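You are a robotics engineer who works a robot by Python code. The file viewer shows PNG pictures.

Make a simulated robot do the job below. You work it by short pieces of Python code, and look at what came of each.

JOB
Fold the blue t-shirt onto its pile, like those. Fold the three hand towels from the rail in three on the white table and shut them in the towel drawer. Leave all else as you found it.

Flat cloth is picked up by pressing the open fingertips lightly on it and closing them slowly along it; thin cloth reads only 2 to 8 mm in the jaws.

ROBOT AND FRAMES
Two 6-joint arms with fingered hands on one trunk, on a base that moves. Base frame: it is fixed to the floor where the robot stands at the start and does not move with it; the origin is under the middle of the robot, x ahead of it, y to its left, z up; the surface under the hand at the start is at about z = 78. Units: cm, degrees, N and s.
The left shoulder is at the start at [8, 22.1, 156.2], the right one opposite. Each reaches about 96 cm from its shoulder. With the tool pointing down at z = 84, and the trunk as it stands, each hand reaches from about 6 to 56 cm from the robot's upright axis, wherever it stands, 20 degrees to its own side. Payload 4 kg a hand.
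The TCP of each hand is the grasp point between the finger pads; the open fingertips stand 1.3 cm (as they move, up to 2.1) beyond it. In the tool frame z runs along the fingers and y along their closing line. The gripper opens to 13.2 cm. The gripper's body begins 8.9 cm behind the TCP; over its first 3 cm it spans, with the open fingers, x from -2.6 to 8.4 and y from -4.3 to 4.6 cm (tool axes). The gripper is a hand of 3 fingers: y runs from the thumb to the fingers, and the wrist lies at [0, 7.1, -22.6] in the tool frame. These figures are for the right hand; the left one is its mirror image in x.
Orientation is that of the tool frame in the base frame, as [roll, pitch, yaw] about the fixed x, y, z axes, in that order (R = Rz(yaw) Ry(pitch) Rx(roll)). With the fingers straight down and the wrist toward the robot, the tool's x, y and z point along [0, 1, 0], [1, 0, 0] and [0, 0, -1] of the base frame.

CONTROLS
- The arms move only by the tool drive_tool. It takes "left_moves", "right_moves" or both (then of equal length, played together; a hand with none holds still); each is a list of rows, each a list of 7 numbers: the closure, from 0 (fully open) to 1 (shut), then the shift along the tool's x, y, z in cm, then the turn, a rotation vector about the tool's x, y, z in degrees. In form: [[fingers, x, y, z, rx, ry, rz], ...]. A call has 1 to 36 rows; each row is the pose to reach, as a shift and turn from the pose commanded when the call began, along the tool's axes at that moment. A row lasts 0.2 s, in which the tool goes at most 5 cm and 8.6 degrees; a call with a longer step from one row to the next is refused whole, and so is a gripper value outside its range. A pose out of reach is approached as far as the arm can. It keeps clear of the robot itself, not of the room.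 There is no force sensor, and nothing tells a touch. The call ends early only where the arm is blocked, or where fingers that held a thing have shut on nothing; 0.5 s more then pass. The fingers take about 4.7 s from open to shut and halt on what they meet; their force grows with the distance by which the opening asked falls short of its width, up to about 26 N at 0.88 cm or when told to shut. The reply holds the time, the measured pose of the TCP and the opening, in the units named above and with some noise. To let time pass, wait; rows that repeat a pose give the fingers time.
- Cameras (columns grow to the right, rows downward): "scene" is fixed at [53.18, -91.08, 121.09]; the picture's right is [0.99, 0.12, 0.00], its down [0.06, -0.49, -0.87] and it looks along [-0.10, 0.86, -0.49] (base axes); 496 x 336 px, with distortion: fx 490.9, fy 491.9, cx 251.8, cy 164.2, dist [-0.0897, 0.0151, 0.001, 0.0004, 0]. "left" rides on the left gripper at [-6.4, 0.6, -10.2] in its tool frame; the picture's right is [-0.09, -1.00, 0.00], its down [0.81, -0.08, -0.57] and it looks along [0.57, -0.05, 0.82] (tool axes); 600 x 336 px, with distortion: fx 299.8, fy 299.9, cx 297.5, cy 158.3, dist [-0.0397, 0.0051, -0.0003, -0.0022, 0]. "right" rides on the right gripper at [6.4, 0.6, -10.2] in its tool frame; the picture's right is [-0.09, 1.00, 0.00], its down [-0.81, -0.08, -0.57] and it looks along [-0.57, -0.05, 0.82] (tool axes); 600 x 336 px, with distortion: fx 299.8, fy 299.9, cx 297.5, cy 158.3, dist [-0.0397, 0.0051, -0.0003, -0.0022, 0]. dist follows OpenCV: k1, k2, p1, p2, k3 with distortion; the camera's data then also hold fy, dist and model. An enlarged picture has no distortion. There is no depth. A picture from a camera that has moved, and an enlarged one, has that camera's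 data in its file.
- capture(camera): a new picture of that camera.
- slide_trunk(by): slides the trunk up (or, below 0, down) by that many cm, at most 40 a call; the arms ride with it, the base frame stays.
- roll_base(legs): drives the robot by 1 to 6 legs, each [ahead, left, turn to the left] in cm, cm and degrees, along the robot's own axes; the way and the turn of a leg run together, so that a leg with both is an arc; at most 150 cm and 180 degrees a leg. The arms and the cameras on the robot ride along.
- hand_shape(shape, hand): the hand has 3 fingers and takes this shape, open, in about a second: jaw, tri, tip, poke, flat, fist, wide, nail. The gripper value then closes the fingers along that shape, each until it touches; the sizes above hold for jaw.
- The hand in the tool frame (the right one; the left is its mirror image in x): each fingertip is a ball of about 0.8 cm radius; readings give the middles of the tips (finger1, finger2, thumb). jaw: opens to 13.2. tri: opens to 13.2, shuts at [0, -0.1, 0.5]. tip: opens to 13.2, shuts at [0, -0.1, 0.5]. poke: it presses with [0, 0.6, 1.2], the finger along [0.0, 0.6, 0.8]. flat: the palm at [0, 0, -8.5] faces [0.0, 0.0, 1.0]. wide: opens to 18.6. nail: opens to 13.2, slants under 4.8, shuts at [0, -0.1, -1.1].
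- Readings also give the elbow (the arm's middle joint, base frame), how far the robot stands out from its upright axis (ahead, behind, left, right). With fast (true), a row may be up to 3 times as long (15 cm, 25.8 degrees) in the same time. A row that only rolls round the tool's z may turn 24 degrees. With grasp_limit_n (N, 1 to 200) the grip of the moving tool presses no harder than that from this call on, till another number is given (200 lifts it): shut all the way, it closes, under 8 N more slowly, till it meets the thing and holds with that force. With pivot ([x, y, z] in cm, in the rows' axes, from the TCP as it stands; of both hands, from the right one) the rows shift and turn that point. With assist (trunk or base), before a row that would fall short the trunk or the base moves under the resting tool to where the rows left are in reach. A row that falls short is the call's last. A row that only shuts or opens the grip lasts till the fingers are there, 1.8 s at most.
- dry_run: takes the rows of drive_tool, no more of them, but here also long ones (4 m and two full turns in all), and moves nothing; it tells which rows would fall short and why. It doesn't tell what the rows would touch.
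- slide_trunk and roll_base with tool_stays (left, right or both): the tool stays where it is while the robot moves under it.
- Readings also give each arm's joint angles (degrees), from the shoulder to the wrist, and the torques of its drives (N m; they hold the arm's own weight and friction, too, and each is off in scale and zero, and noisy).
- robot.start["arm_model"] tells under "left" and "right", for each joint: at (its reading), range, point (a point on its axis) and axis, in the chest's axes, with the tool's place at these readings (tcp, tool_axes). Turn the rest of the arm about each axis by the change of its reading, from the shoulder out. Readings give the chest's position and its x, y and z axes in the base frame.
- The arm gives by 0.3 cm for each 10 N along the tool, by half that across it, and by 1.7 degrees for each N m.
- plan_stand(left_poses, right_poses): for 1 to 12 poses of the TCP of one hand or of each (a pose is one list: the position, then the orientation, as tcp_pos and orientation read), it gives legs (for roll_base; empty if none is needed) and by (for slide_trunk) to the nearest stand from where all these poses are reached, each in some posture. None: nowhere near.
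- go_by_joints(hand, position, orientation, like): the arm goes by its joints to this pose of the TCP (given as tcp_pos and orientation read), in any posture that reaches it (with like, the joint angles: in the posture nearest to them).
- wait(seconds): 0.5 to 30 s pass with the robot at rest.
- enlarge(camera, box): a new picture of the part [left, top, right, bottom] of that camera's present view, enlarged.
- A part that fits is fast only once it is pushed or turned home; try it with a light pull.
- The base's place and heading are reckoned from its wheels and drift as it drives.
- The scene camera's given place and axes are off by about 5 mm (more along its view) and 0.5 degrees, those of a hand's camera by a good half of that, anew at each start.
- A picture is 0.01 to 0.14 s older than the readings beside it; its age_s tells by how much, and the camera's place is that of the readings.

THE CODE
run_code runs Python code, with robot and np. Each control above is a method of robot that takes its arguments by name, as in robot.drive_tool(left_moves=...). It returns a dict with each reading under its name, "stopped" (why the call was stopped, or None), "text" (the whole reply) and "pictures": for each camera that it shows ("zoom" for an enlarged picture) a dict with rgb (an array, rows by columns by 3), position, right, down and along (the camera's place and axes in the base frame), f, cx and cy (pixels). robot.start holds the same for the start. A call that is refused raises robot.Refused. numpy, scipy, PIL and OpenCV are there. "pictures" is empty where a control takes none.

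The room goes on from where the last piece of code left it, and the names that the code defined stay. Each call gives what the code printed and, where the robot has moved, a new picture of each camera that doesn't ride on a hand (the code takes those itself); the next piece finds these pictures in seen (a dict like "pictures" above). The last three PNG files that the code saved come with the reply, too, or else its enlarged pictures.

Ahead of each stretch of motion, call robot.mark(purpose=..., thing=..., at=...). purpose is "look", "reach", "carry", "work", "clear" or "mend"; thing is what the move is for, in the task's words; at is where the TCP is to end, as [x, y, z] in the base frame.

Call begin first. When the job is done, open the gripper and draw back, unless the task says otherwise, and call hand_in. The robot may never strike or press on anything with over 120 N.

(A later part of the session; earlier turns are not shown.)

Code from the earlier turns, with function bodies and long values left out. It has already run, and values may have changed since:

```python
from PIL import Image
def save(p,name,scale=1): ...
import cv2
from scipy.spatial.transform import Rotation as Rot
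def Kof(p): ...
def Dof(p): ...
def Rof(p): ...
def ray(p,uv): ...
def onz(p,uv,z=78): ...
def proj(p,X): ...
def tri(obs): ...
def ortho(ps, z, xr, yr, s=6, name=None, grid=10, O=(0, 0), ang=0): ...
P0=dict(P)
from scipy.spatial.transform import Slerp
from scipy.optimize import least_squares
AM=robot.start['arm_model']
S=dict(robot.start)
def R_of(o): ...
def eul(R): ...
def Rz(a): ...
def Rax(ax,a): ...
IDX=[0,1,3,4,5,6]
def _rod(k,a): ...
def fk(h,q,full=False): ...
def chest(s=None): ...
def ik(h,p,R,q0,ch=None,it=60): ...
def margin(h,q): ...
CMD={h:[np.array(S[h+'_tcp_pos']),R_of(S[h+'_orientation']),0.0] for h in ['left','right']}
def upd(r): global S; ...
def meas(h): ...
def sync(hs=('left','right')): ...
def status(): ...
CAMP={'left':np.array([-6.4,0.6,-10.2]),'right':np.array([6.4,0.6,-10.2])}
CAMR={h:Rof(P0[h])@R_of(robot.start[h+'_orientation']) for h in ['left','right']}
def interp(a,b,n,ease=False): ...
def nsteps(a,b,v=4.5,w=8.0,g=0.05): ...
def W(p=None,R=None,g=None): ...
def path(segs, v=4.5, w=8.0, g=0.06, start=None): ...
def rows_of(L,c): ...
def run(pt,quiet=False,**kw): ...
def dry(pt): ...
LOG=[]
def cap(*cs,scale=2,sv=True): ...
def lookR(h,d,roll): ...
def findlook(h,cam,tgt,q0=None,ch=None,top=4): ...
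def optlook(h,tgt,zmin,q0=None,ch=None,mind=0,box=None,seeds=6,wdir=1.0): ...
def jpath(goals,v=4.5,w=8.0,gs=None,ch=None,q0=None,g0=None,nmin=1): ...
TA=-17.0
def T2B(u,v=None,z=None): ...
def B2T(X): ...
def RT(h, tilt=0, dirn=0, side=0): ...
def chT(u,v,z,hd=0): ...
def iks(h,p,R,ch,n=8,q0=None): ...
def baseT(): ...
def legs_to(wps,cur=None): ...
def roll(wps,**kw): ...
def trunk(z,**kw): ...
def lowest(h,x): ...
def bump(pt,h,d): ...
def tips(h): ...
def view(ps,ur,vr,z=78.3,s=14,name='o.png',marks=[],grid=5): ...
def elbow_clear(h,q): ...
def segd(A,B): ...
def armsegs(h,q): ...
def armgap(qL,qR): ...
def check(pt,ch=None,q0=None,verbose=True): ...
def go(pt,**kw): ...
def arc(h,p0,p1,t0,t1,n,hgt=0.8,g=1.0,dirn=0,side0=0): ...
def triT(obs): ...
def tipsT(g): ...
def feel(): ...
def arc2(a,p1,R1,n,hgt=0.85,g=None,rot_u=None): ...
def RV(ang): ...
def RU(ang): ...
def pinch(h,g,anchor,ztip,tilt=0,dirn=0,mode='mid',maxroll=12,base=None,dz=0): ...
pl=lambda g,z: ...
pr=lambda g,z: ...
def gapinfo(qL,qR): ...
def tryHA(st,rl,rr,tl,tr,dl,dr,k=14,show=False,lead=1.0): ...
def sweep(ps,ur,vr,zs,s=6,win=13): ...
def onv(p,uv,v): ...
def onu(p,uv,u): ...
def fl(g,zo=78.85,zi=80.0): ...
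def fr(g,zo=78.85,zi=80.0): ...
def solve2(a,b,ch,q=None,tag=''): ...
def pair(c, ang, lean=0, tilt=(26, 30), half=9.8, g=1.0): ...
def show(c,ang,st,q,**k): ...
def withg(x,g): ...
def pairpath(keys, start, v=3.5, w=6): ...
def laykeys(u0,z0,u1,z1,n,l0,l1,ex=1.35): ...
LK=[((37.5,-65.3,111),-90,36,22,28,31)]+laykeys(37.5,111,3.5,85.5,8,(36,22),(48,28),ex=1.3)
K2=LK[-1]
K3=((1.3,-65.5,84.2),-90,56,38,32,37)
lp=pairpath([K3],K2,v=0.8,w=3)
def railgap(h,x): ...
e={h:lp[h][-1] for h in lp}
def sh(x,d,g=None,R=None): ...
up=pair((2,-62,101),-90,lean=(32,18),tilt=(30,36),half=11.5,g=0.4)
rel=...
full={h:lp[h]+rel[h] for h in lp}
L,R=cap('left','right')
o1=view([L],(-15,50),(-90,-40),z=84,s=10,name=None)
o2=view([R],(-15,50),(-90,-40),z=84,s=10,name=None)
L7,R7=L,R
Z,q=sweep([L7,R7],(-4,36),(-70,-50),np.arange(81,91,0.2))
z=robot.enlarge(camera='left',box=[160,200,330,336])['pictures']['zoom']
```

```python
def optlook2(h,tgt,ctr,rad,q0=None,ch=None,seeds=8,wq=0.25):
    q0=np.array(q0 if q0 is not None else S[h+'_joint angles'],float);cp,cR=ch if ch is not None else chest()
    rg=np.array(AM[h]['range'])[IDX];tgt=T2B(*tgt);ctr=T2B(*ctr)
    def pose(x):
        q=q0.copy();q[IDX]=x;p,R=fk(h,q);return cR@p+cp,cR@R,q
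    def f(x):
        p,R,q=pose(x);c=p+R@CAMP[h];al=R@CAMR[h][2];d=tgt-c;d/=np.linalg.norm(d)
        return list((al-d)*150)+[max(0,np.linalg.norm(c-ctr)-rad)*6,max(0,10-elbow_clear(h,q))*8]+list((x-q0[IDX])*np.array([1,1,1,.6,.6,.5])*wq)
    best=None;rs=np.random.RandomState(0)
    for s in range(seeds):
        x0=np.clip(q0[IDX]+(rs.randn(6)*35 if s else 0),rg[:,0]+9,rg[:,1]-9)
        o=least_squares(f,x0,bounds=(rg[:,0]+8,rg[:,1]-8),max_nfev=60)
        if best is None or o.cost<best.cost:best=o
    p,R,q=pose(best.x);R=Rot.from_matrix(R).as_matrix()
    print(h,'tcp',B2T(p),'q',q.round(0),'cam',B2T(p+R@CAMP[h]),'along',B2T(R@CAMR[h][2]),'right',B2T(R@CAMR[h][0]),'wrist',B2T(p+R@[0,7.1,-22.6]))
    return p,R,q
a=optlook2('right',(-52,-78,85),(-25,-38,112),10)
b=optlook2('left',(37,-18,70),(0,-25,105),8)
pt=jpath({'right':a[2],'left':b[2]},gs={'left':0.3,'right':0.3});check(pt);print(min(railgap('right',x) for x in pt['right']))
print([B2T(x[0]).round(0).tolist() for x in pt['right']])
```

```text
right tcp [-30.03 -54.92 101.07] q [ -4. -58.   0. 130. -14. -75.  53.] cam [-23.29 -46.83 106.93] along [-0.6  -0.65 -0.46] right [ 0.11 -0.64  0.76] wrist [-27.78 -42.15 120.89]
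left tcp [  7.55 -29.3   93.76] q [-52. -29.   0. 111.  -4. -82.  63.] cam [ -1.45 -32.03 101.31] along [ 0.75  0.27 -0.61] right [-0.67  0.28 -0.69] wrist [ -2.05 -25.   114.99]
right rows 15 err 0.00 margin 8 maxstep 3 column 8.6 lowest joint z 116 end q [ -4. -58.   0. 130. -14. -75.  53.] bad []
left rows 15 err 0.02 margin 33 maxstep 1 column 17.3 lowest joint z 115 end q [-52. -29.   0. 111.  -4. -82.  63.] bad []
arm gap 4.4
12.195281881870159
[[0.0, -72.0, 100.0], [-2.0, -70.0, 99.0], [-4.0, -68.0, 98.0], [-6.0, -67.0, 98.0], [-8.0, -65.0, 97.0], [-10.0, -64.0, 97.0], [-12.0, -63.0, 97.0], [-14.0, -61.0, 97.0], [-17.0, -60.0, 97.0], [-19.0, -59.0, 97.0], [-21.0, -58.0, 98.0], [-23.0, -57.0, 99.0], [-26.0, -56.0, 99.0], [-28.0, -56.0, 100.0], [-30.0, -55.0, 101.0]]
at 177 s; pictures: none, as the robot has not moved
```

```python
robot.mark(purpose='look',thing='hand towels on the rail and the towel drawer',at=list(map(float,a[0])))
r=go(pt)
L,R=cap('left','right')
def wallview(ps,v,ur,zr,s=8,name='o.png',grid=5):
    # seen from the room: left = +u
    us=np.arange(ur[1],ur[0],-1/s);zs=np.arange(zr[1],zr[0],-1/s);Zz,U=np.meshgrid(zs,us,indexing='ij')
    Wp=T2B(U.ravel(),np.full(U.size,v),Zz.ravel());out=np.zeros(U.shape+(3,),np.uint8)
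    for p in ps:
        uv=proj(p,Wp).astype(np.float32);h,w=p['rgb'].shape[:2]
        m=((uv[:,0]>=0)&(uv[:,0]<w-1)&(uv[:,1]>=0)&(uv[:,1]<h-1)).reshape(U.shape)
        im=cv2.remap(np.ascontiguousarray(p['rgb']),uv[:,0].reshape(U.shape),uv[:,1].reshape(U.shape),cv2.INTER_CUBIC);out[m]=im[m]
    ov=out.copy()
    for z in np.arange(np.ceil(zr[0]/grid)*grid,zr[1],grid): r=int((zr[1]-z)*s);cv2.line(ov,(0,r),(out.shape[1],r),(255,255,0),1)
    for u in np.arange(np.ceil(ur[0]/grid)*grid,ur[1],grid): r=int((ur[1]-u)*s);cv2.line(ov,(r,0),(r,out.shape[0]),(255,255,0),1)
    out=cv2.addWeighted(out,0.8,ov,0.2,0)
    for z in np.arange(np.ceil(zr[0]/grid)*grid,zr[1],grid): cv2.putText(out,'%d'%z,(2,int((zr[1]-z)*s)-2),0,0.4,(255,60,60),1)
    for u in np.arange(np.ceil(ur[0]/grid)*grid,ur[1],grid): cv2.putText(out,'%d'%u,(int((ur[1]-u)*s)+2,12),0,0.35,(255,60,60),1)
    if name: Image.fromarray(out).save(name)
    return out
wallview([R],-77,(-140,0),(55,115));
```

```text
t 181.4 stopped None base [-26.53, -12.07, -55.1] chest z 158.01
  left [-1.47, -30.34, 93.7] [136.3, -2.1, 44.8] gap 9.23 q [-53.0, -29.0, 0.0, 111.0, -4.3, -82.2, 63.4] cmd-meas [0.12 0.12 0.06]
  right [-44.87, -43.73, 101.05] [130.8, 10.3, -10.8] gap 9.4 q [-7.4, -58.5, 0.0, 130.2, -14.0, -74.9, 56.3] cmd-meas [ 0.09 -0.01  0.02]
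pic 77 left [-10.87 -30.41 101.21] [ 0.79  0.04 -0.61]
pic 78 right [-36.06 -38.02 106.83] [-0.76 -0.45 -0.46]
at 181 s; pictures: scene, left.png, right.png, o.png
```

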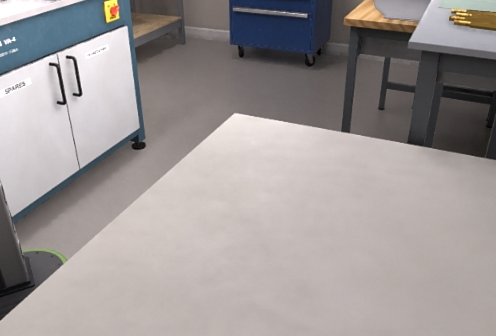

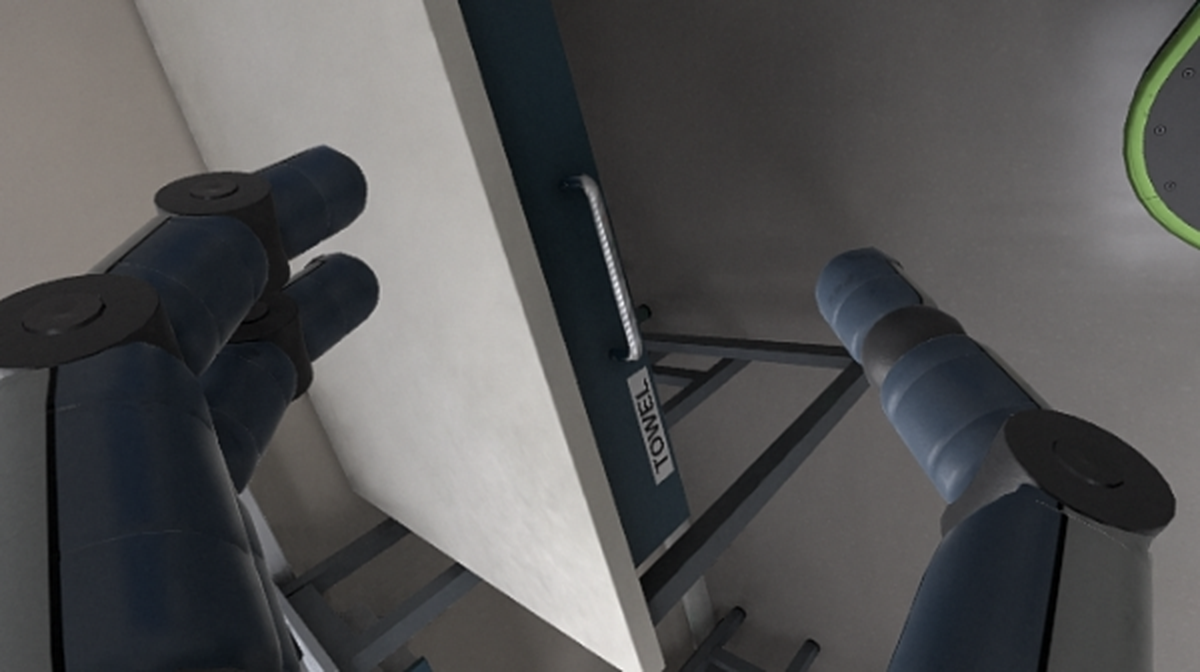

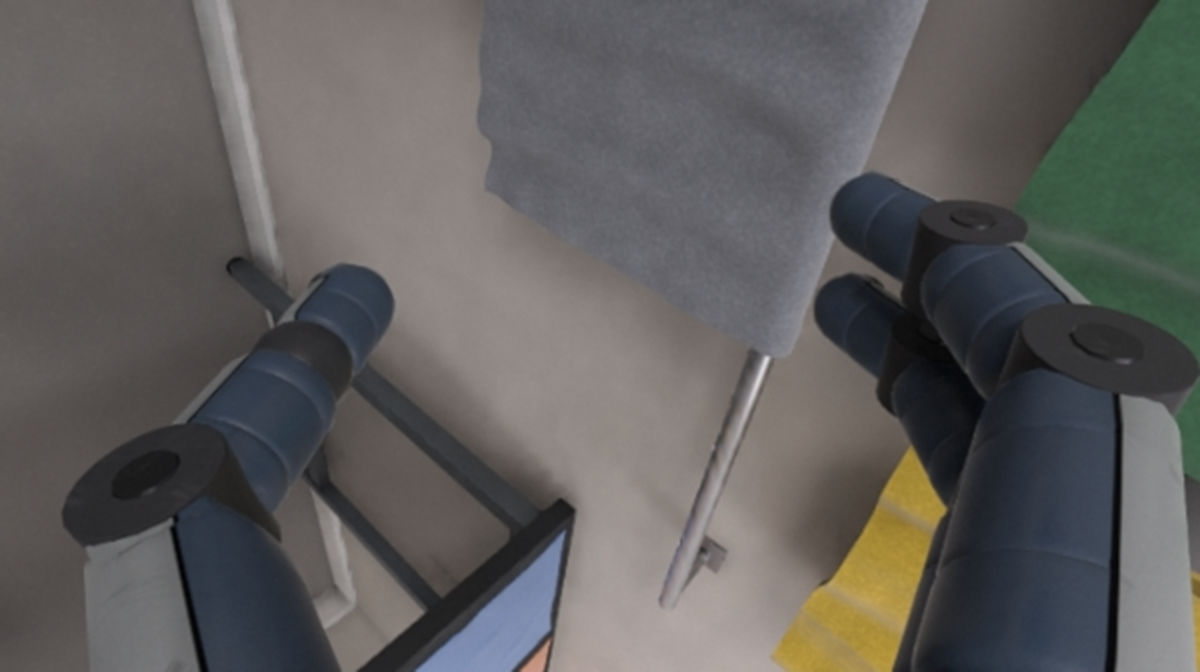

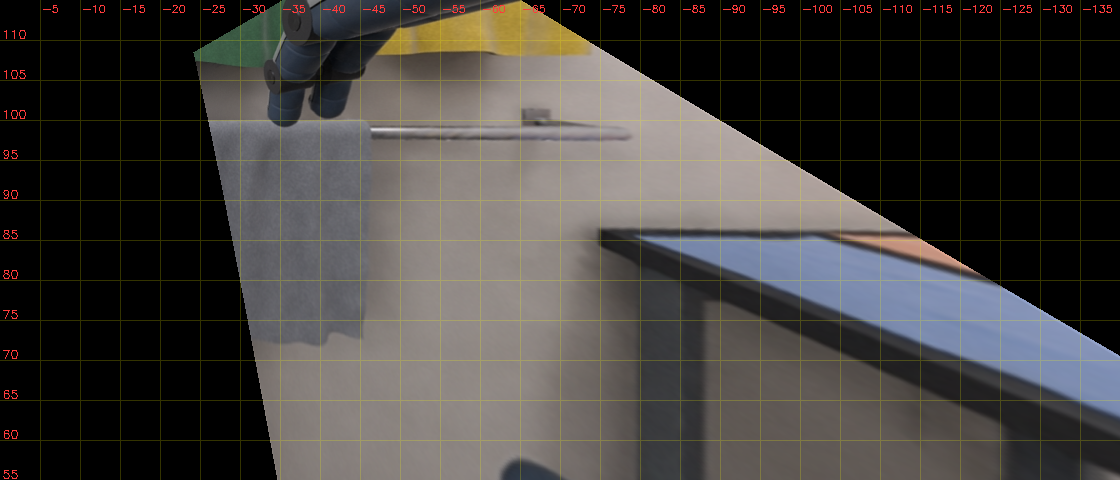

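```python
L8,R8=L,R
ZH=robot.enlarge(camera='left',box=[250,70,360,200])['pictures']['zoom'];save(ZH,'z1.png',2)
print('post1',triT([(L8,[285,91.5]),(L7,[213,234])]),'post2',triT([(L8,[308,178]),(L7,[210,308])]))
print('bar1',triT([(L8,[294,92]),(L7,[222,238])]),'bar2',triT([(L8,[318,177]),(L7,[219,311])]))
for u in (36,37): print(u,'front left end',onu(L8,[[319,284],[345,260]],u).round(1).tolist())
print('table corner',B2T(onz(L8,[[321,335]],78)),'edge',B2T(onz(L8,[[213,1],[270,190]],78)))
```

```text
post1 (array([ 38.91, -29.18,  66.99]), array([0.31, 0.31])) post2 (array([ 38.94, -12.9 ,  67.19]), array([0.01, 0.01]))
bar1 (array([ 36.7 , -28.8 ,  66.84]), array([0.19, 0.19])) bar2 (array([ 36.39, -13.2 ,  67.1 ]), array([0.06, 0.06]))
36 front left end [[36.0, 5.0, 74.4], [36.0, 5.3, 66.6]]
37 front left end [[37.0, 6.0, 73.7], [37.0, 6.3, 65.6]]
table corner [[35.32 13.62 78.  ]] edge [[ 33.96 -43.26  78.  ]
 [ 35.65 -16.26  78.  ]]
at 181 s; pictures: z1.png
```

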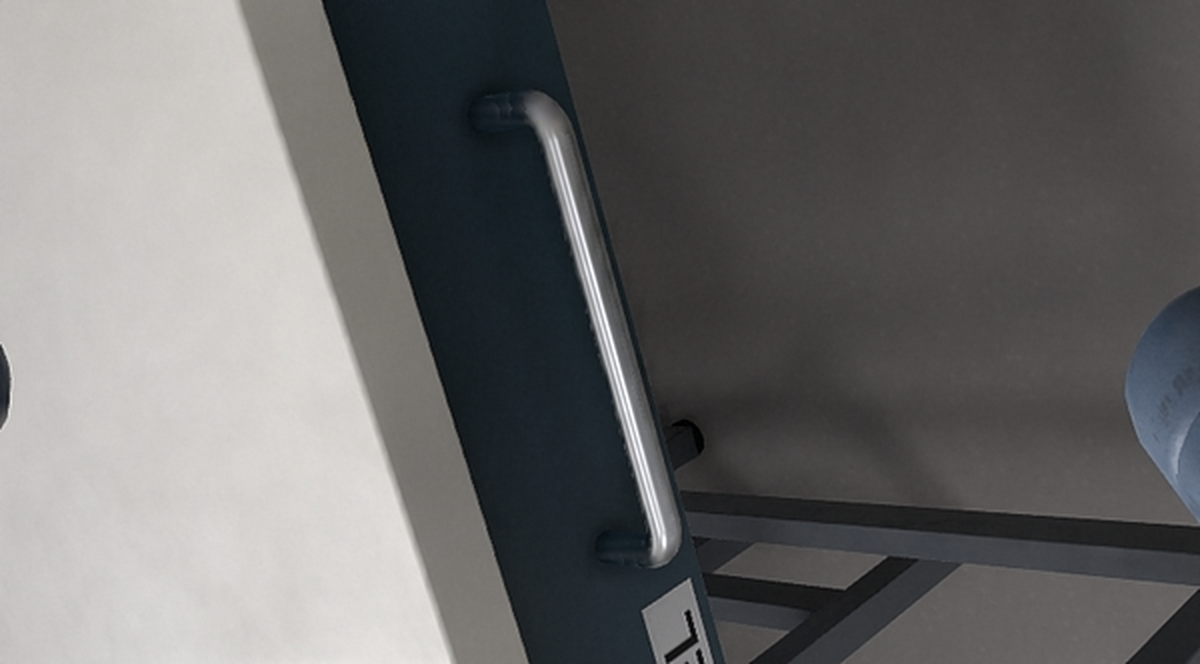

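```python
def RD(th,hd=0,yaw=0):
    # 'wrist toward the robot' family: th=180 fingers down, 90 fingers level pointing along heading hd (table frame), thumb below
    return Rz(TA+hd+yaw)@Rax([0,1,0],-(180-th))@R_of([180,0,90])
q=None
for st in [(-42,-19,130,-45),(-42,-19,134,-45),(-44,-16,130,-35)]:
    q=np.array(S['left_joint angles'])
    for u in (22,37.3,20,0,-4):
        q,e=ik('left',T2B(u,-21,67),RD(98),q,chT(*st),100);print(st,u,q.round(0),'%.1f'%e,'col %.0f'%elbow_clear('left',q))
```

```text
(-42, -19, 130, -45) 22 [ 17. -15.   0.  84. -33. -36.  50.] 0.0 col 12
(-42, -19, 130, -45) 37.3 [ 27.   7.   0.  62. -24. -30.  34.] 0.0 col 17
(-42, -19, 130, -45) 20 [ 14. -18.   0.  86. -35. -36.  54.] 0.0 col 11
(-42, -19, 130, -45) 0 [-47. -32.   0.  95. -45. -71. 111.] 0.0 col 17
(-42, -19, 130, -45) -4 [-66. -31.   0.  94. -39. -83. 123.] 0.0 col 17
(-42, -19, 134, -45) 22 [ 17. -12.   0.  74. -40. -30.  58.] 0.0 col 14
(-42, -19, 134, -45) 37.3 [ 27.  12.   0.  47. -34. -22.  45.] 0.0 col 17
(-42, -19, 134, -45) 20 [ 14. -14.   0.  76. -42. -31.  62.] 0.0 col 12
(-42, -19, 134, -45) 0 [-47. -29.   0.  85. -46. -67. 115.] 0.0 col 17
(-42, -19, 134, -45) -4 [-66. -28.   0.  84. -40. -78. 127.] 0.0 col 17
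(-44, -16, 130, -35) 22 [ -0.  -5.   0.  75. -37. -40.  58.] 0.0 col 17
(-44, -16, 130, -35) 37.3 [ 11.  19.   0.  44. -35. -28.  50.] 0.0 col 17
(-44, -16, 130, -35) 20 [ -3.  -8.   0.  77. -38. -41.  60.] 0.0 col 17
(-44, -16, 130, -35) 0 [-44. -23.   0.  90. -46. -66.  98.] 0.0 col 17
(-44, -16, 130, -35) -4 [-56. -24.   0.  90. -44. -74. 107.] 0.0 col 17
at 181 s; pictures: none, as the robot has not moved
```

```python
print('side table foot',B2T(onz(R8,[[117,134]],0)))
for z in (76,78,80,82,85): print(z,B2T(onz(R8,[[287,255],[205,335]],z)).round(1).tolist())
print('leg top',onv(R8,[[258,260]],-80))
print('cab foot',B2T(onz(LOG[25][1],[[370,325]],0)),B2T(onz(LOG[28][1],[[70,132]],0)),'leg',B2T(onz(LOG[28][1],[[90,171],[48,206]],0)),B2T(onz(P0['left'],[[575,126],[431,264]],0)))
```

```text
side table foot [[-90.51 -79.71   0.  ]]
76 [[-101.3, -92.2, 76.0], [-104.0, -62.3, 76.0]]
78 [[-96.2, -89.3, 78.0], [-98.7, -61.3, 78.0]]
80 [[-91.2, -86.3, 80.0], [-93.5, -60.3, 80.0]]
82 [[-86.1, -83.4, 82.0], [-88.3, -59.3, 82.0]]
85 [[-78.5, -79.0, 85.0], [-80.4, -57.8, 85.0]]
leg top [[-91.3  -80.    75.64]]
cab foot [[-73.78 122.02   0.  ]] [[-74.28  20.21   0.  ]] leg [[ -89.9     2.98    0.  ]
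 [-141.36    3.79    0.  ]] [[-72.24  17.15   0.  ]
 [-72.51 116.99   0.  ]]
at 181 s; pictures: none, as the robot has not moved
```

```python
robot.mark(purpose='reach',thing='towel drawer handle',at=list(map(float,T2B(37.3,-21,67))))
r=roll([(-42,-17,-42)])
trunk(131)
qL,e=ik('left',T2B(24,-21,67.5),RD(98),[17,-15,0,84,-33,-36,50.]);print(qL,e)
a=optlook2('right',(-45,-78,115),(-47,-32,100),8)
pt=jpath({'left':qL,'right':a[2]},gs={'left':0.62});check(pt)
print([B2T(x[0]).round(0).tolist() for x in pt['left']][::2]);print([B2T(x[0]).round(0).tolist() for x in pt['right']][::2])
```

```text
legs [[-16.9, -11.2, -3.9]]
t 183.6 stopped None base [-44.7, -3.98, -59.0] chest z 158.01
  left [-21.02, -23.95, 93.75] [136.2, -2.1, 41.0] gap 9.23 q [-53.0, -29.0, 0.0, 111.0, -4.3, -82.2, 63.4] cmd-meas [0. 0. 0.]
  right [-65.23, -34.43, 101.05] [130.8, 10.2, -14.6] gap 9.4 q [-7.3, -58.5, 0.0, 130.2, -14.0, -74.8, 56.3] cmd-meas [0. 0. 0.]
baseT [-41.58 -16.88 -42.  ]
t 187.4 stopped None base [-44.69, -3.99, -59.0] chest z 130.95
  left [-20.85, -24.01, 66.74] [136.3, -2.1, 41.0] gap 9.23 q [-53.0, -29.1, 0.0, 111.3, -4.3, -82.3, 63.4] cmd-meas [0. 0. 0.]
  right [-65.08, -34.51, 74.12] [130.9, 10.3, -14.6] gap 9.4 q [-6.8, -58.6, 0.0, 130.4, -14.0, -74.8, 55.7] cmd-meas [0. 0. 0.]
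[  8.33  -9.57   0.    78.58 -36.83 -38.25  56.6 ] 0.012207427707742519
right tcp [-43.64 -50.3  104.27] q [ -2. -58.   0. 117.  -2.  61.  38.] cam [-43.31 -39.39  99.13] along [-0.04 -0.92  0.38] right [-0.98  0.11  0.16] wrist [-52.24 -36.68  86.89]
left rows 16 err 0.00 margin 35 maxstep 4 column 13.7 lowest joint z 78 end q [  8. -10.   0.  79. -37. -38.  57.] bad []
right rows 16 err 0.02 margin 8 maxstep 9 column 9.0 lowest joint z 87 end q [ -1. -58.   0. 117.  -2.  61.  38.] bad []
arm gap 21.3
[[-11.0, -30.0, 66.0], [-6.0, -31.0, 66.0], [-1.0, -32.0, 66.0], [4.0, -31.0, 66.0], [9.0, -30.0, 66.0], [14.0, -28.0, 67.0], [18.0, -26.0, 67.0], [22.0, -23.0, 67.0]]
[[-50.0, -53.0, 74.0], [-45.0, -55.0, 76.0], [-41.0, -57.0, 79.0], [-38.0, -57.0, 83.0], [-37.0, -57.0, 88.0], [-37.0, -56.0, 93.0], [-39.0, -54.0, 98.0], [-42.0, -52.0, 103.0]]
at 187 s; pictures: scene
```

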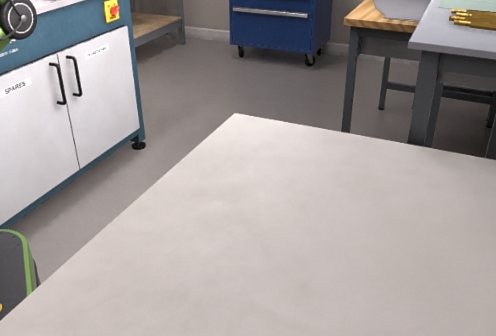

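```python
r=go(pt)
L,R=cap('left','right')
wallview([R],-76,(-95,5),(85,160),s=8);
```

```text
NOT RUN: right hand would fall short: row 8, 9, 10, 11, 12, 13, 14, 15, 16 (row 8: joint 1 at its end (1 is at the shoulder); short by 2.5 cm and 8.0 degrees; another posture of the arm reaches the last pose; with assist the robot looks for a place from which the rows are in reach)
left fingertips at the last pose, as now bent (base frame): [[17.6, -28.6, 72.7], [18.4, -26.3, 72.7], [16.4, -27.0, 62.0]]
right fingertips at the last pose, as now bent (base frame): [[-60.6, -32.3, 106.5], [-61.7, -34.1, 105.2], [-51.7, -38.1, 103.5]]
pic 79 left [-30.22 -23.45  74.26] [ 0.79 -0.01 -0.61]
pic 80 right [-55.92 -29.4   79.91] [-0.79 -0.4  -0.46]
at 187 s; pictures: scene, left.png, right.png, o.png
```

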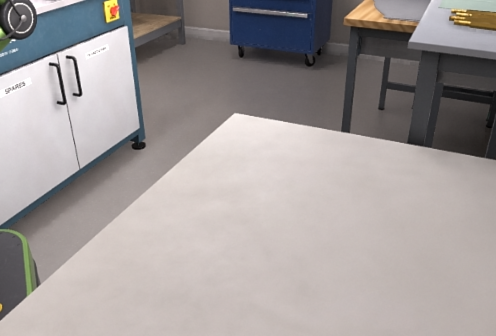

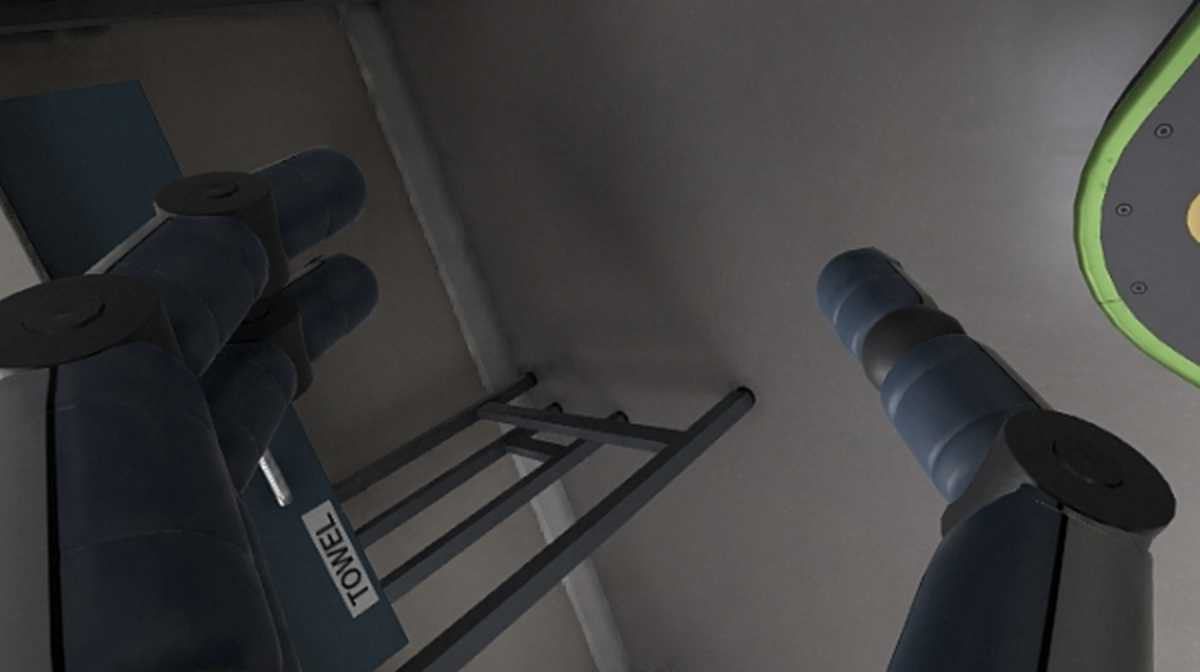

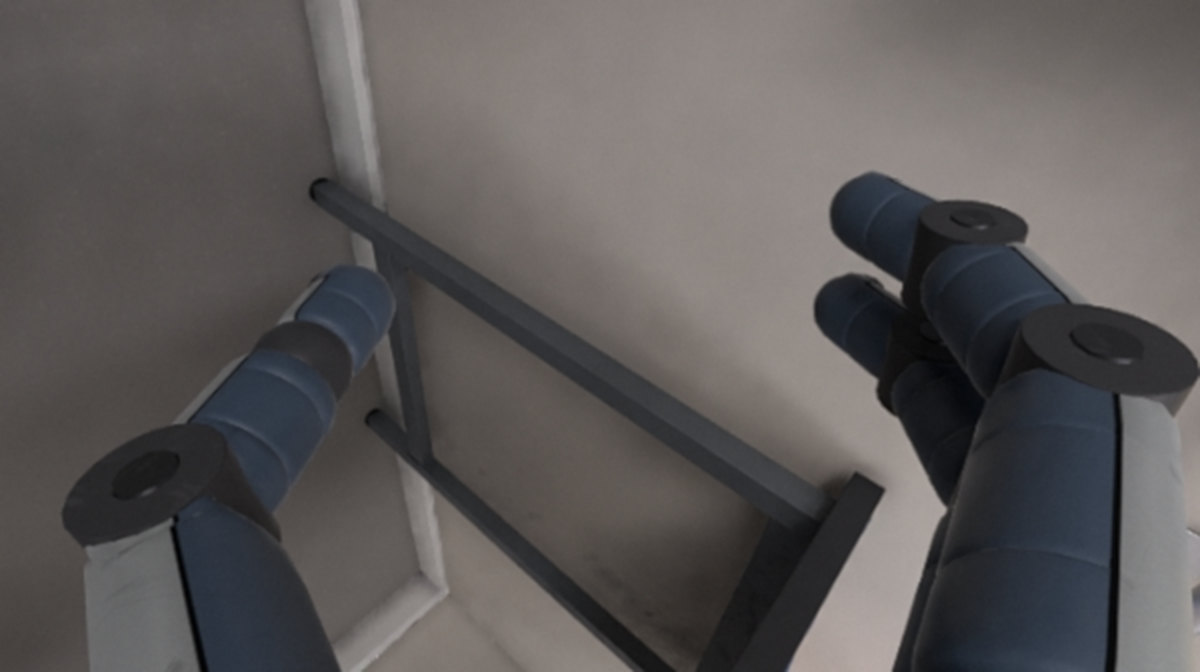

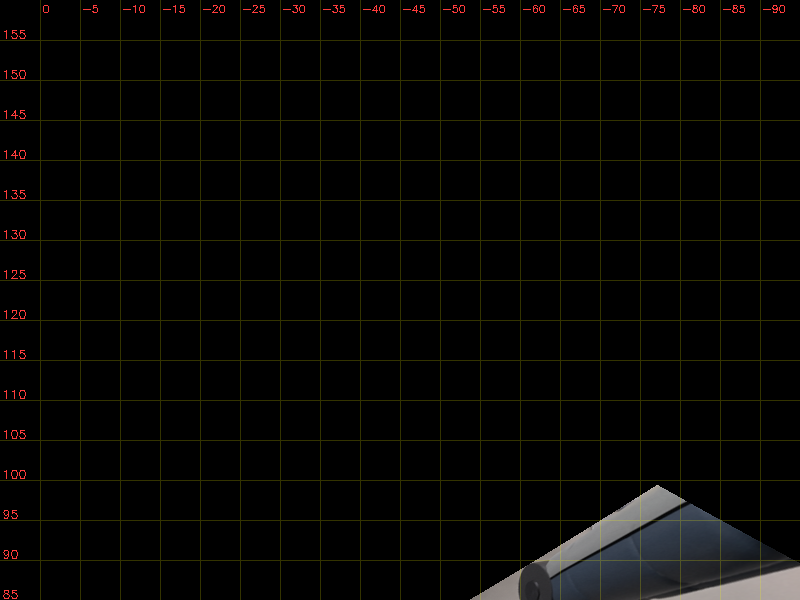

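```python
pt=jpath({'left':qL},gs={'left':0.62});r=go(pt)
L,=cap('left')
L9=LOG[79][1]
```

```text
t 190.1 stopped None base [-44.69, -3.99, -59.0] chest z 130.95
  left [16.77, -27.16, 67.43] [97.7, 0.2, 72.9] gap 5.02 q [8.7, -10.0, 0.0, 78.9, -36.9, -37.4, 56.6] cmd-meas [0.04 0.07 0.08]
  right [-65.07, -34.54, 74.03] [130.9, 10.3, -14.6] gap 9.4 q [-6.2, -58.5, 0.0, 130.3, -14.1, -74.6, 55.2] cmd-meas [-0.01  0.03  0.09]
pic 81 left [  5.32 -30.38  69.39] [ 0.94  0.31 -0.17]
at 190 s; pictures: scene, left.png
```

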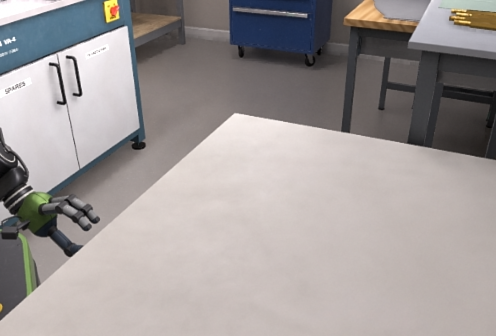

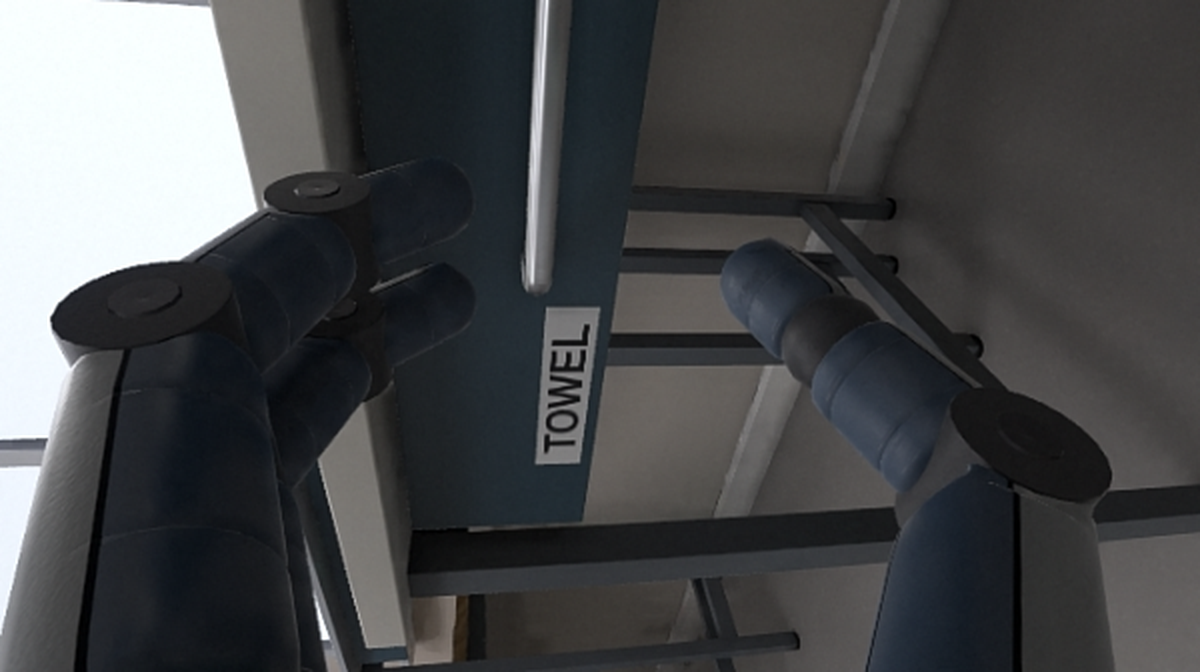

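```python
L10=L
print('label corners',triT([(L10,[273,154]),(L9,[151,259])]),triT([(L10,[300,154]),(L9,[164,250])]),triT([(L10,[290,232]),(L9,[189,300])]))
print('front corner',triT([(L10,[291,260]),(L9,[204,321])]))
print('bar end',triT([(L10,[269,141]),(L9,[142.5,249])]))
print('with older',triT([(L10,[269,141]),(L8,[318,177])]),triT([(L10,[273,154]),(L8,[313.5,189])]))
for u in (35,36,37): print(u,onu(L10,[[277,5],[270,130]],u).round(1).tolist())
print('front',onu(L10,[[176,20],[326,20],[206,263]],38.6).round(1).tolist(),'top',onu(L10,[[108,20],[149,20]],34.7).round(1).tolist())
print('right end',onu(L9,[[70,40],[1,50]],38.6).round(1).tolist())
```

```text
label corners (array([ 39.23, -10.16,  66.78]), array([0.01, 0.01])) (array([ 38.63, -10.57,  64.15]), array([0.04, 0.04])) (array([38.88,  1.42, 64.17]), array([0.05, 0.05]))
front corner (array([39.3 ,  7.73, 63.43]), array([0.02, 0.02]))
bar end (array([ 36.21, -13.61,  67.56]), array([0.04, 0.04]))
with older (array([ 35.95, -13.59,  67.51]), array([0.15, 0.15])) (array([ 38.79, -10.43,  66.83]), array([0.02, 0.02]))
35 [[35.0, -24.6, 67.5], [35.0, -15.4, 67.6]]
36 [[36.0, -24.4, 67.5], [36.0, -14.8, 67.5]]
37 [[37.0, -24.3, 67.4], [37.0, -14.2, 67.4]]
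front [[38.6, -22.5, 74.6], [38.6, -23.3, 63.3], [38.6, 6.4, 74.6]] top [[34.7, -23.1, 77.8], [34.7, -23.2, 75.4]]
right end [[38.6, -50.6, 63.1], [38.6, -50.7, 72.2]]
at 190 s; pictures: none, as the robot has not moved
```

```python
HV=-21.6
pt=path([{'left':W(T2B(33,HV,67.7),RD(95),0.68),'v':3},{'left':W(T2B(36.75,HV,67.6),RD(94),0.72),'n':3},{'left':W(g=1.0),'g':0.04}]);check(pt)
r=go(pt);feel()
robot.mark(purpose='work',thing='towel drawer (pull open)',at=list(map(float,T2B(4,HV,67.6))))
if r is not None and not r['stopped']:
    pt=path([{'left':W(T2B(34.5,HV,67.6)),'n':4}]);r=go(pt);feel()
L,=cap('left',scale=1)
```

```text
left rows 14 err 0.00 margin 52 maxstep 4 column 16.8 lowest joint z 76 end q [ 17.   9.   0.  54. -41. -27.  56.] bad []
t 195.6 stopped None base [-44.68, -3.99, -59.0] chest z 130.94
  left [29.23, -31.54, 67.35] [94.1, 0.2, 72.9] gap 0.4 q [18.1, 9.5, 0.0, 54.4, -40.8, -26.1, 54.8] cmd-meas [-0.4   0.14  0.25]
  right [-64.94, -34.6, 74.05] [130.8, 10.4, -14.6] gap 9.4 q [-6.2, -58.6, 0.0, 130.3, -14.1, -74.5, 55.3] cmd-meas [-0.14  0.09  0.07]
left tips [[37.41, -22.88, 67.66], [37.36, -20.43, 67.63], [37.19, -21.74, 66.99]] cmd-meas z 0.25 tq [-1.47, 11.19, 0.8, 7.05, -0.5, 0.77, -0.24] ft [[-1.26, 0.32, 0.22], [1.19, 0.3, 0.16], [-0.12, -0.36, 0.04]] gap 0.4
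right tips [[-50.0, -56.03, 77.5], [-52.37, -55.99, 77.79], [-52.87, -48.87, 69.6]] cmd-meas z 0.07 tq [-0.96, -10.25, -0.44, 6.49, -0.32, 0.06, 0.09] ft [[1.17, 5.45, 0.62], [-1.21, 5.26, 0.61], [0.07, -5.53, 0.5]] gap 9.4
t 197.0 stopped None base [-44.68, -3.99, -59.0] chest z 130.94
  left [27.36, -30.95, 67.37] [94.0, 0.2, 72.9] gap 0.36 q [16.8, 6.1, 0.0, 58.9, -40.7, -27.6, 55.4] cmd-meas [-0.68  0.21  0.23]
  right [-64.92, -34.59, 74.05] [130.8, 10.4, -14.6] gap 9.4 q [-6.2, -58.6, 0.0, 130.3, -14.1, -74.5, 55.3] cmd-meas [-0.16  0.08  0.07]
left tips [[35.45, -22.86, 67.68], [35.4, -20.41, 67.65], [35.15, -21.62, 66.91]] cmd-meas z 0.23 tq [-1.71, 6.8, 1.04, 7.1, -0.43, 0.59, -0.19] ft [[-1.26, 0.32, 0.22], [1.19, 0.3, 0.16], [-0.02, -0.46, -0.03]] gap 0.36
right tips [[-49.98, -56.01, 77.5], [-52.35, -55.98, 77.79], [-52.85, -48.86, 69.6]] cmd-meas z 0.07 tq [-0.87, -9.41, -0.03, 6.04, -0.36, 0.03, 0.1] ft [[1.17, 5.45, 0.62], [-1.21, 5.26, 0.61], [0.07, -5.53, 0.5]] gap 9.4
pic 82 left [ 15.82 -34.15  68.67] [ 0.94  0.31 -0.11]
at 197 s; pictures: scene, left.png
```

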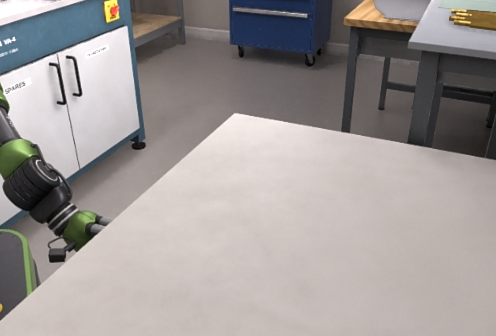

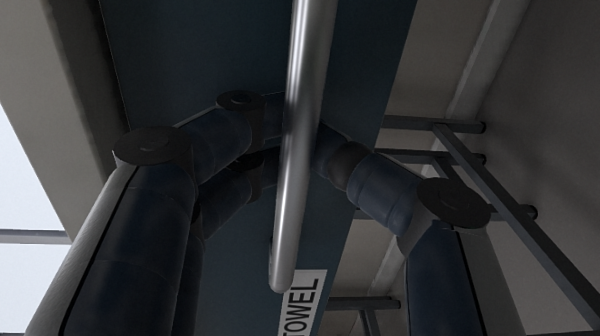

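```python
pt=path([{'left':W(T2B(13,HV,67.6)),'v':2.0}]);check(pt);r=go(pt,quiet=True);feel()
if not r['stopped'] and np.linalg.norm(CMD['left'][0]-meas('left')[0])<0.95:
    pt=path([{'left':W(T2B(7,HV,67.6)),'v':1.0}]);r=go(pt,quiet=True);feel()
L,=cap('left',scale=1)
```

```text
left rows 11 err 0.00 margin 46 maxstep 5 column 12.6 lowest joint z 76 end q [-12. -20.   0.  85. -53. -47.  86.] bad []
left tips [[13.9, -22.74, 67.67], [13.98, -20.36, 67.66], [13.79, -21.46, 66.98]] cmd-meas z 0.24 tq [-3.65, 0.1, 1.44, 7.83, -0.67, 1.05, -0.55] ft [[-1.26, 0.32, 0.22], [1.12, 0.33, 0.3], [0.03, -0.37, 0.16]] gap 0.25
right tips [[-50.01, -55.97, 77.52], [-52.38, -55.94, 77.81], [-52.88, -48.82, 69.62]] cmd-meas z 0.05 tq [-0.87, -9.26, -0.22, 7.03, -0.23, -0.03, 0.15] ft [[1.17, 5.45, 0.62], [-1.21, 5.26, 0.61], [0.07, -5.53, 0.5]] gap 9.4
left tips [[7.79, -22.7, 67.67], [7.87, -20.32, 67.66], [7.68, -21.41, 66.98]] cmd-meas z 0.24 tq [-2.33, 0.94, 0.88, 7.88, -0.71, 0.8, -0.55] ft [[-1.26, 0.32, 0.22], [1.12, 0.33, 0.3], [0.03, -0.37, 0.16]] gap 0.24
right tips [[-50.0, -55.97, 77.53], [-52.37, -55.94, 77.82], [-52.87, -48.82, 69.63]] cmd-meas z 0.04 tq [-0.54, -10.09, 0.3, 6.02, -0.33, 0.04, 0.11] ft [[1.17, 5.45, 0.62], [-1.21, 5.26, 0.61], [0.07, -5.53, 0.5]] gap 9.4
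pic 83 left [-10.58 -25.91  68.66] [ 0.94  0.31 -0.11]
at 201 s; pictures: scene, left.png
```

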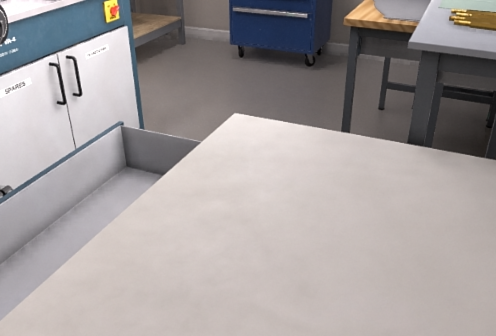

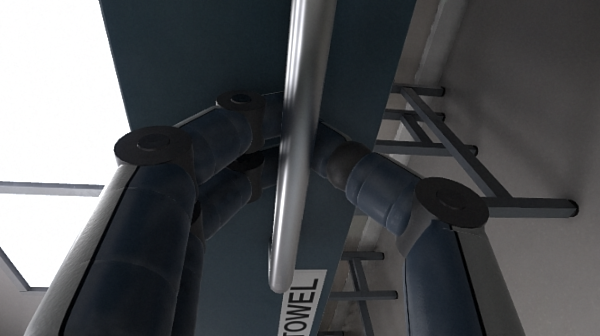

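```python
for u in (4.5,2,-0.5):
    pt=path([{'left':W(T2B(u,HV,67.6)),'v':0.9}]);r=go(pt,quiet=True)
    lag=B2T(meas('left')[0]-CMD['left'][0]);print(u,lag,S['left_joint torques'],S['left_finger_gap'])
    if r['stopped'] or lag[0]>0.8 or S['left_finger_gap']>0.6: break
L,=cap('left',scale=1)
```

```text
4.5 [ 0.58  0.18 -0.24] [-3.18, 1.42, 0.93, 8.46, -0.63, 0.73, -0.6] 0.24
2 [ 0.59  0.2  -0.24] [-2.33, 2.77, 0.79, 8.01, -0.51, 0.45, -0.49] 0.24
-0.5 [ 0.57  0.23 -0.24] [-2.34, 2.7, 0.68, 8.09, -0.58, 0.26, -0.49] 0.24
pic 84 left [-17.71 -23.69  68.64] [ 0.94  0.31 -0.11]
at 205 s; pictures: scene, left.png
```

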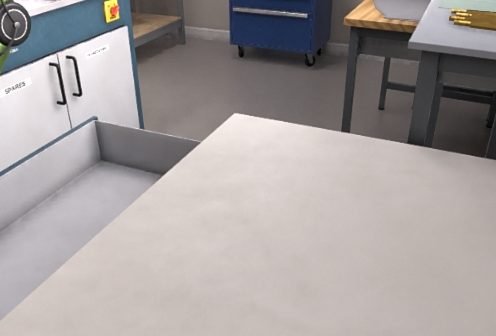

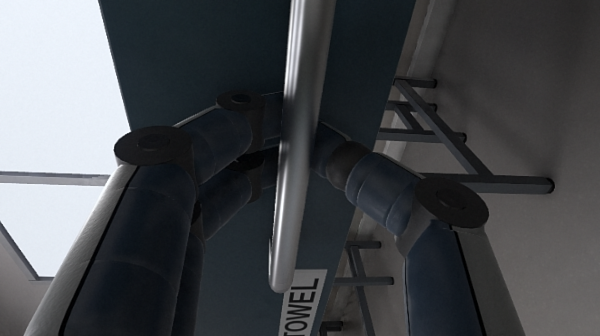

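```python
robot.mark(purpose='clear',thing='towel drawer handle',at=list(map(float,T2B(-10,-24,72))))
pt=path([{'left':W(T2B(-0.3,HV,67.6),None,0.74),'g':0.045},{'left':W(T2B(-5,HV,68),None,0.68),'n':3},{'left':W(T2B(-10,-25,73),RD(90,-15),0.6),'n':3}]);check(pt)
r=go(pt)
robot.mark(purpose='reach',thing='green hand towel',at=list(map(float,T2B(-40,-56,100))))
r=roll([(-29,-9,-90)])
def both(c,half,th,hd,g=None,yaw=0):
    Q=Rz(hd)
    return {'left':[T2B(np.array(c,float)+Q@np.array([0,half,0])),RD(th,hd,-yaw),g],'right':[T2B(np.array(c,float)+Q@np.array([0,-half,0])),RD(th,hd,yaw),g]}
for cz in (131,140,148):
  for th in (50,65):
    for c in [(-29,-56,100),(-29,-76,109)]:
        p=both(c,12.5,th,-90,0.6);solve2(p['left'],p['right'],chT(-29,-9,cz,-90),{h:np.array([-10,-20,0,100,0,20,0.]) for h in p},str((cz,th,c)))
```

```text
left rows 12 err 0.01 margin 20 maxstep 6 column 14.8 lowest joint z 76 end q [-87. -26.   0.  96. -44. -94. 121.] bad []
t 209.0 stopped None base [-44.69, -3.99, -59.0] chest z 130.95
  left [-16.88, -20.96, 72.9] [89.9, 0.0, 58.0] gap 5.26 q [-88.1, -26.3, 0.0, 95.4, -44.2, -94.2, 121.9] cmd-meas [ 0.01 -0.02  0.1 ]
  right [-65.06, -34.54, 74.04] [130.8, 10.3, -14.6] gap 9.4 q [-6.8, -58.5, 0.0, 130.3, -14.0, -74.8, 55.8] cmd-meas [-0.02  0.03  0.08]
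legs [[-2.1, 15.1, -48.0]]
t 211.7 stopped None base [-30.59, -0.15, -106.3] chest z 130.95
  left [-24.44, -31.98, 72.93] [89.8, 0.0, 10.3] gap 5.26 q [-88.0, -26.2, 0.0, 95.4, -44.3, -94.2, 121.8] cmd-meas [0. 0. 0.]
  right [-66.83, -5.41, 74.02] [130.9, 10.2, -62.3] gap 9.4 q [-6.8, -58.5, 0.0, 130.3, -14.0, -74.8, 55.8] cmd-meas [0. 0. 0.]
baseT [-29.21  -9.09 -89.3 ]
(131, 50, (-29, -56, 100)) [-28. -28.   0. 116.  85.  29. -85.] 0.0 col 16 [-30. -28.   0. 115.  86.  30. -85.] 0.0 col 15 (np.float64(7.2), 'cam', 'cam')
(131, 50, (-29, -76, 109)) [-14.   1.   0. 106. -41. -22.  39.] 0.0 col 17 [-15.   1.   0. 105. -43. -22.  41.] 0.0 col 17 (np.float64(7.2), 'cam', 'cam')
(131, 65, (-29, -56, 100)) [ -31.  -31.    0.  127.  125.   37. -122.] 0.0 col 16 [ -32.  -31.    0.  127.  124.   39. -121.] 0.0 col 16 (np.float64(7.2), 'cam', 'cam')
(131, 65, (-29, -76, 109)) [-15.   1.   0. 116. -20. -45.  19.] 0.0 col 17 [-16.   1.   0. 116. -22. -45.  20.] 0.0 col 17 (np.float64(7.2), 'cam', 'cam')
(140, 50, (-29, -56, 100)) [-28. -25.   0.  98.  62.  33. -58.] 0.0 col 16 [-30. -24.   0.  98.  64.  34. -59.] 0.0 col 15 (np.float64(7.2), 'cam', 'cam')
(140, 50, (-29, -76, 109)) [-14.   0.   0.  92.  98.  14. -98.] 0.0 col 17 [-15.   0.   0.  91.  97.  15. -97.] 0.0 col 17 (np.float64(7.2), 'cam', 'cam')
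(140, 65, (-29, -56, 100)) [-31. -30.   0. 111. 106.  31. -99.] 0.0 col 16 [-33. -29.   0. 111. 105.  33. -99.] 0.0 col 16 (np.float64(7.2), 'cam', 'cam')
(140, 65, (-29, -76, 109)) [-15.  -2.   0. 104. -29. -31.  29.] 0.0 col 17 [-16.  -2.   0. 104. -30. -31.  31.] 0.0 col 17 (np.float64(7.2), 'cam', 'cam')
(148, 50, (-29, -56, 100)) [-28. -19.   0.  79.  47.  40. -40.] 0.0 col 16 [-30. -18.   0.  78.  50.  41. -41.] 0.0 col 15 (np.float64(7.2), 'cam', 'cam')
(148, 50, (-29, -76, 109)) [-14.   3.   0.  75.  50.  18. -49.] 0.0 col 17 [-15.   3.   0.  75.  52.  19. -50.] 0.0 col 17 (np.float64(7.2), 'cam', 'cam')
(148, 65, (-29, -56, 100)) [-31. -25.   0.  95.  84.  30. -75.] 0.0 col 16 [-33. -25.   0.  94.  86.  31. -75.] 0.0 col 16 (np.float64(7.2), 'cam', 'cam')
(148, 65, (-29, -76, 109)) [ -15.   -2.    0.   90.  135.   20. -132.] 0.0 col 17 [ -16.   -2.    0.   90.  133.   21. -130.] 0.0 col 17 (np.float64(7.2), 'cam', 'cam')
at 212 s; pictures: scene
```

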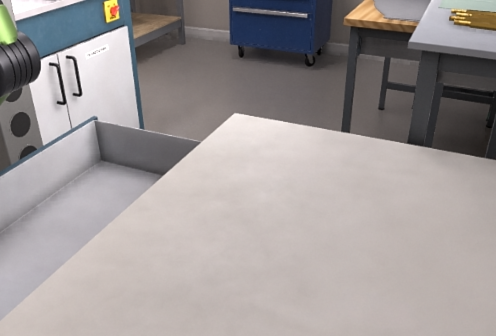

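```python
p=both((-29,-57,99),12.5,58,-90,0.6)
q=solve2(p['left'],p['right'],chest(),{h:np.array([-25,-25,0,110,-70,-30,70.]) for h in p})
mid=both((-29,-48,82),15,85,-90,0.6)
pt=path([{'left':mid['left'],'right':[T2B(-52,-45,82),RD(100,-90,-15),0.6]},p]);check(pt)
pj=jpath(q,gs={'left':0.6,'right':0.6});check(pj)
for h in pj: print([B2T(x[0]).round(0).tolist() for x in pj[h]][::2])
print(robot.dry_run(**{h+'_moves':rows_of(L_,CMD[h]) for h,L_ in pj.items()})['text'])
```

```text
[-29. -28.   0. 119. -71. -30.  73.] 0.0 col 16 [-28. -29.   0. 119. -72. -30.  74.] 0.0 col 15 (np.float64(7.2), 'cam', 'cam')
left rows 12 err 0.02 margin 23 maxstep 13 column 15.4 lowest joint z 81 end q [-29. -28.   0. 119. -71. -30.  73.] bad []
right rows 12 err 0.02 margin 9 maxstep 24 column 15.2 lowest joint z 93 end q [-28. -29.   0. 119. -72. -30.  74.] bad []
arm gap 7.2
left rows 12 err 0.00 margin 25 maxstep 6 column 15.7 lowest joint z 81 end q [-29. -28.   0. 119. -71. -30.  73.] bad []
right rows 12 err 0.02 margin 11 maxstep 6 column 10.0 lowest joint z 92 end q [-28. -29.   0. 119. -72. -30.  74.] bad []
arm gap 7.2
[[-15.0, -40.0, 74.0], [-17.0, -44.0, 76.0], [-19.0, -48.0, 80.0], [-19.0, -52.0, 85.0], [-18.0, -55.0, 90.0], [-17.0, -56.0, 96.0]]
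[[-63.0, -29.0, 75.0], [-63.0, -36.0, 78.0], [-61.0, -43.0, 83.0], [-58.0, -49.0, 87.0], [-52.0, -54.0, 92.0], [-45.0, -56.0, 97.0]]
every row is in reach
left fingertips at the last pose, as now bent (base frame): [[-33.1, -48.0, 102.1], [-30.8, -48.7, 102.1], [-33.0, -51.8, 96.2]]
right fingertips at the last pose, as now bent (base frame): [[-54.5, -40.5, 103.9], [-56.8, -39.9, 103.8], [-57.3, -45.6, 94.6]]
at 212 s; pictures: scene
```

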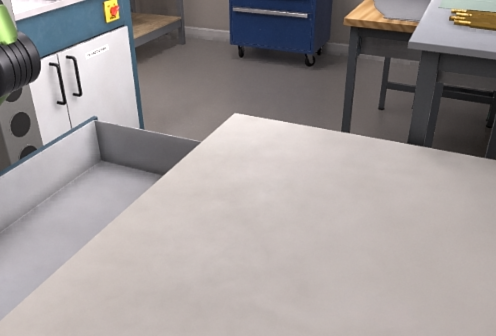

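```python
r=go(pj)
L,R=cap('left','right')
wallview([L,R],-76,(-85,5),(85,150),s=9);
```

```text
t 215.4 stopped None base [-30.58, -0.16, -106.3] chest z 130.95
  left [-32.36, -49.78, 98.95] [58.0, 0.1, -17.0] gap 5.26 q [-29.4, -28.6, 0.0, 119.6, -72.2, -30.2, 74.1] cmd-meas [-0.09  0.09  0.05]
  right [-56.34, -42.47, 99.04] [58.1, 0.0, -17.3] gap 5.26 q [-29.4, -28.9, 0.0, 119.9, -72.6, -31.3, 74.5] cmd-meas [-0.02  0.09 -0.04]
pic 85 left [-35.89 -39.4   94.08] [ 0.34 -0.86  0.39]
pic 86 right [-47.58 -35.88  94.13] [-0.76 -0.52  0.39]
at 215 s; pictures: scene, left.png, right.png, o.png
```

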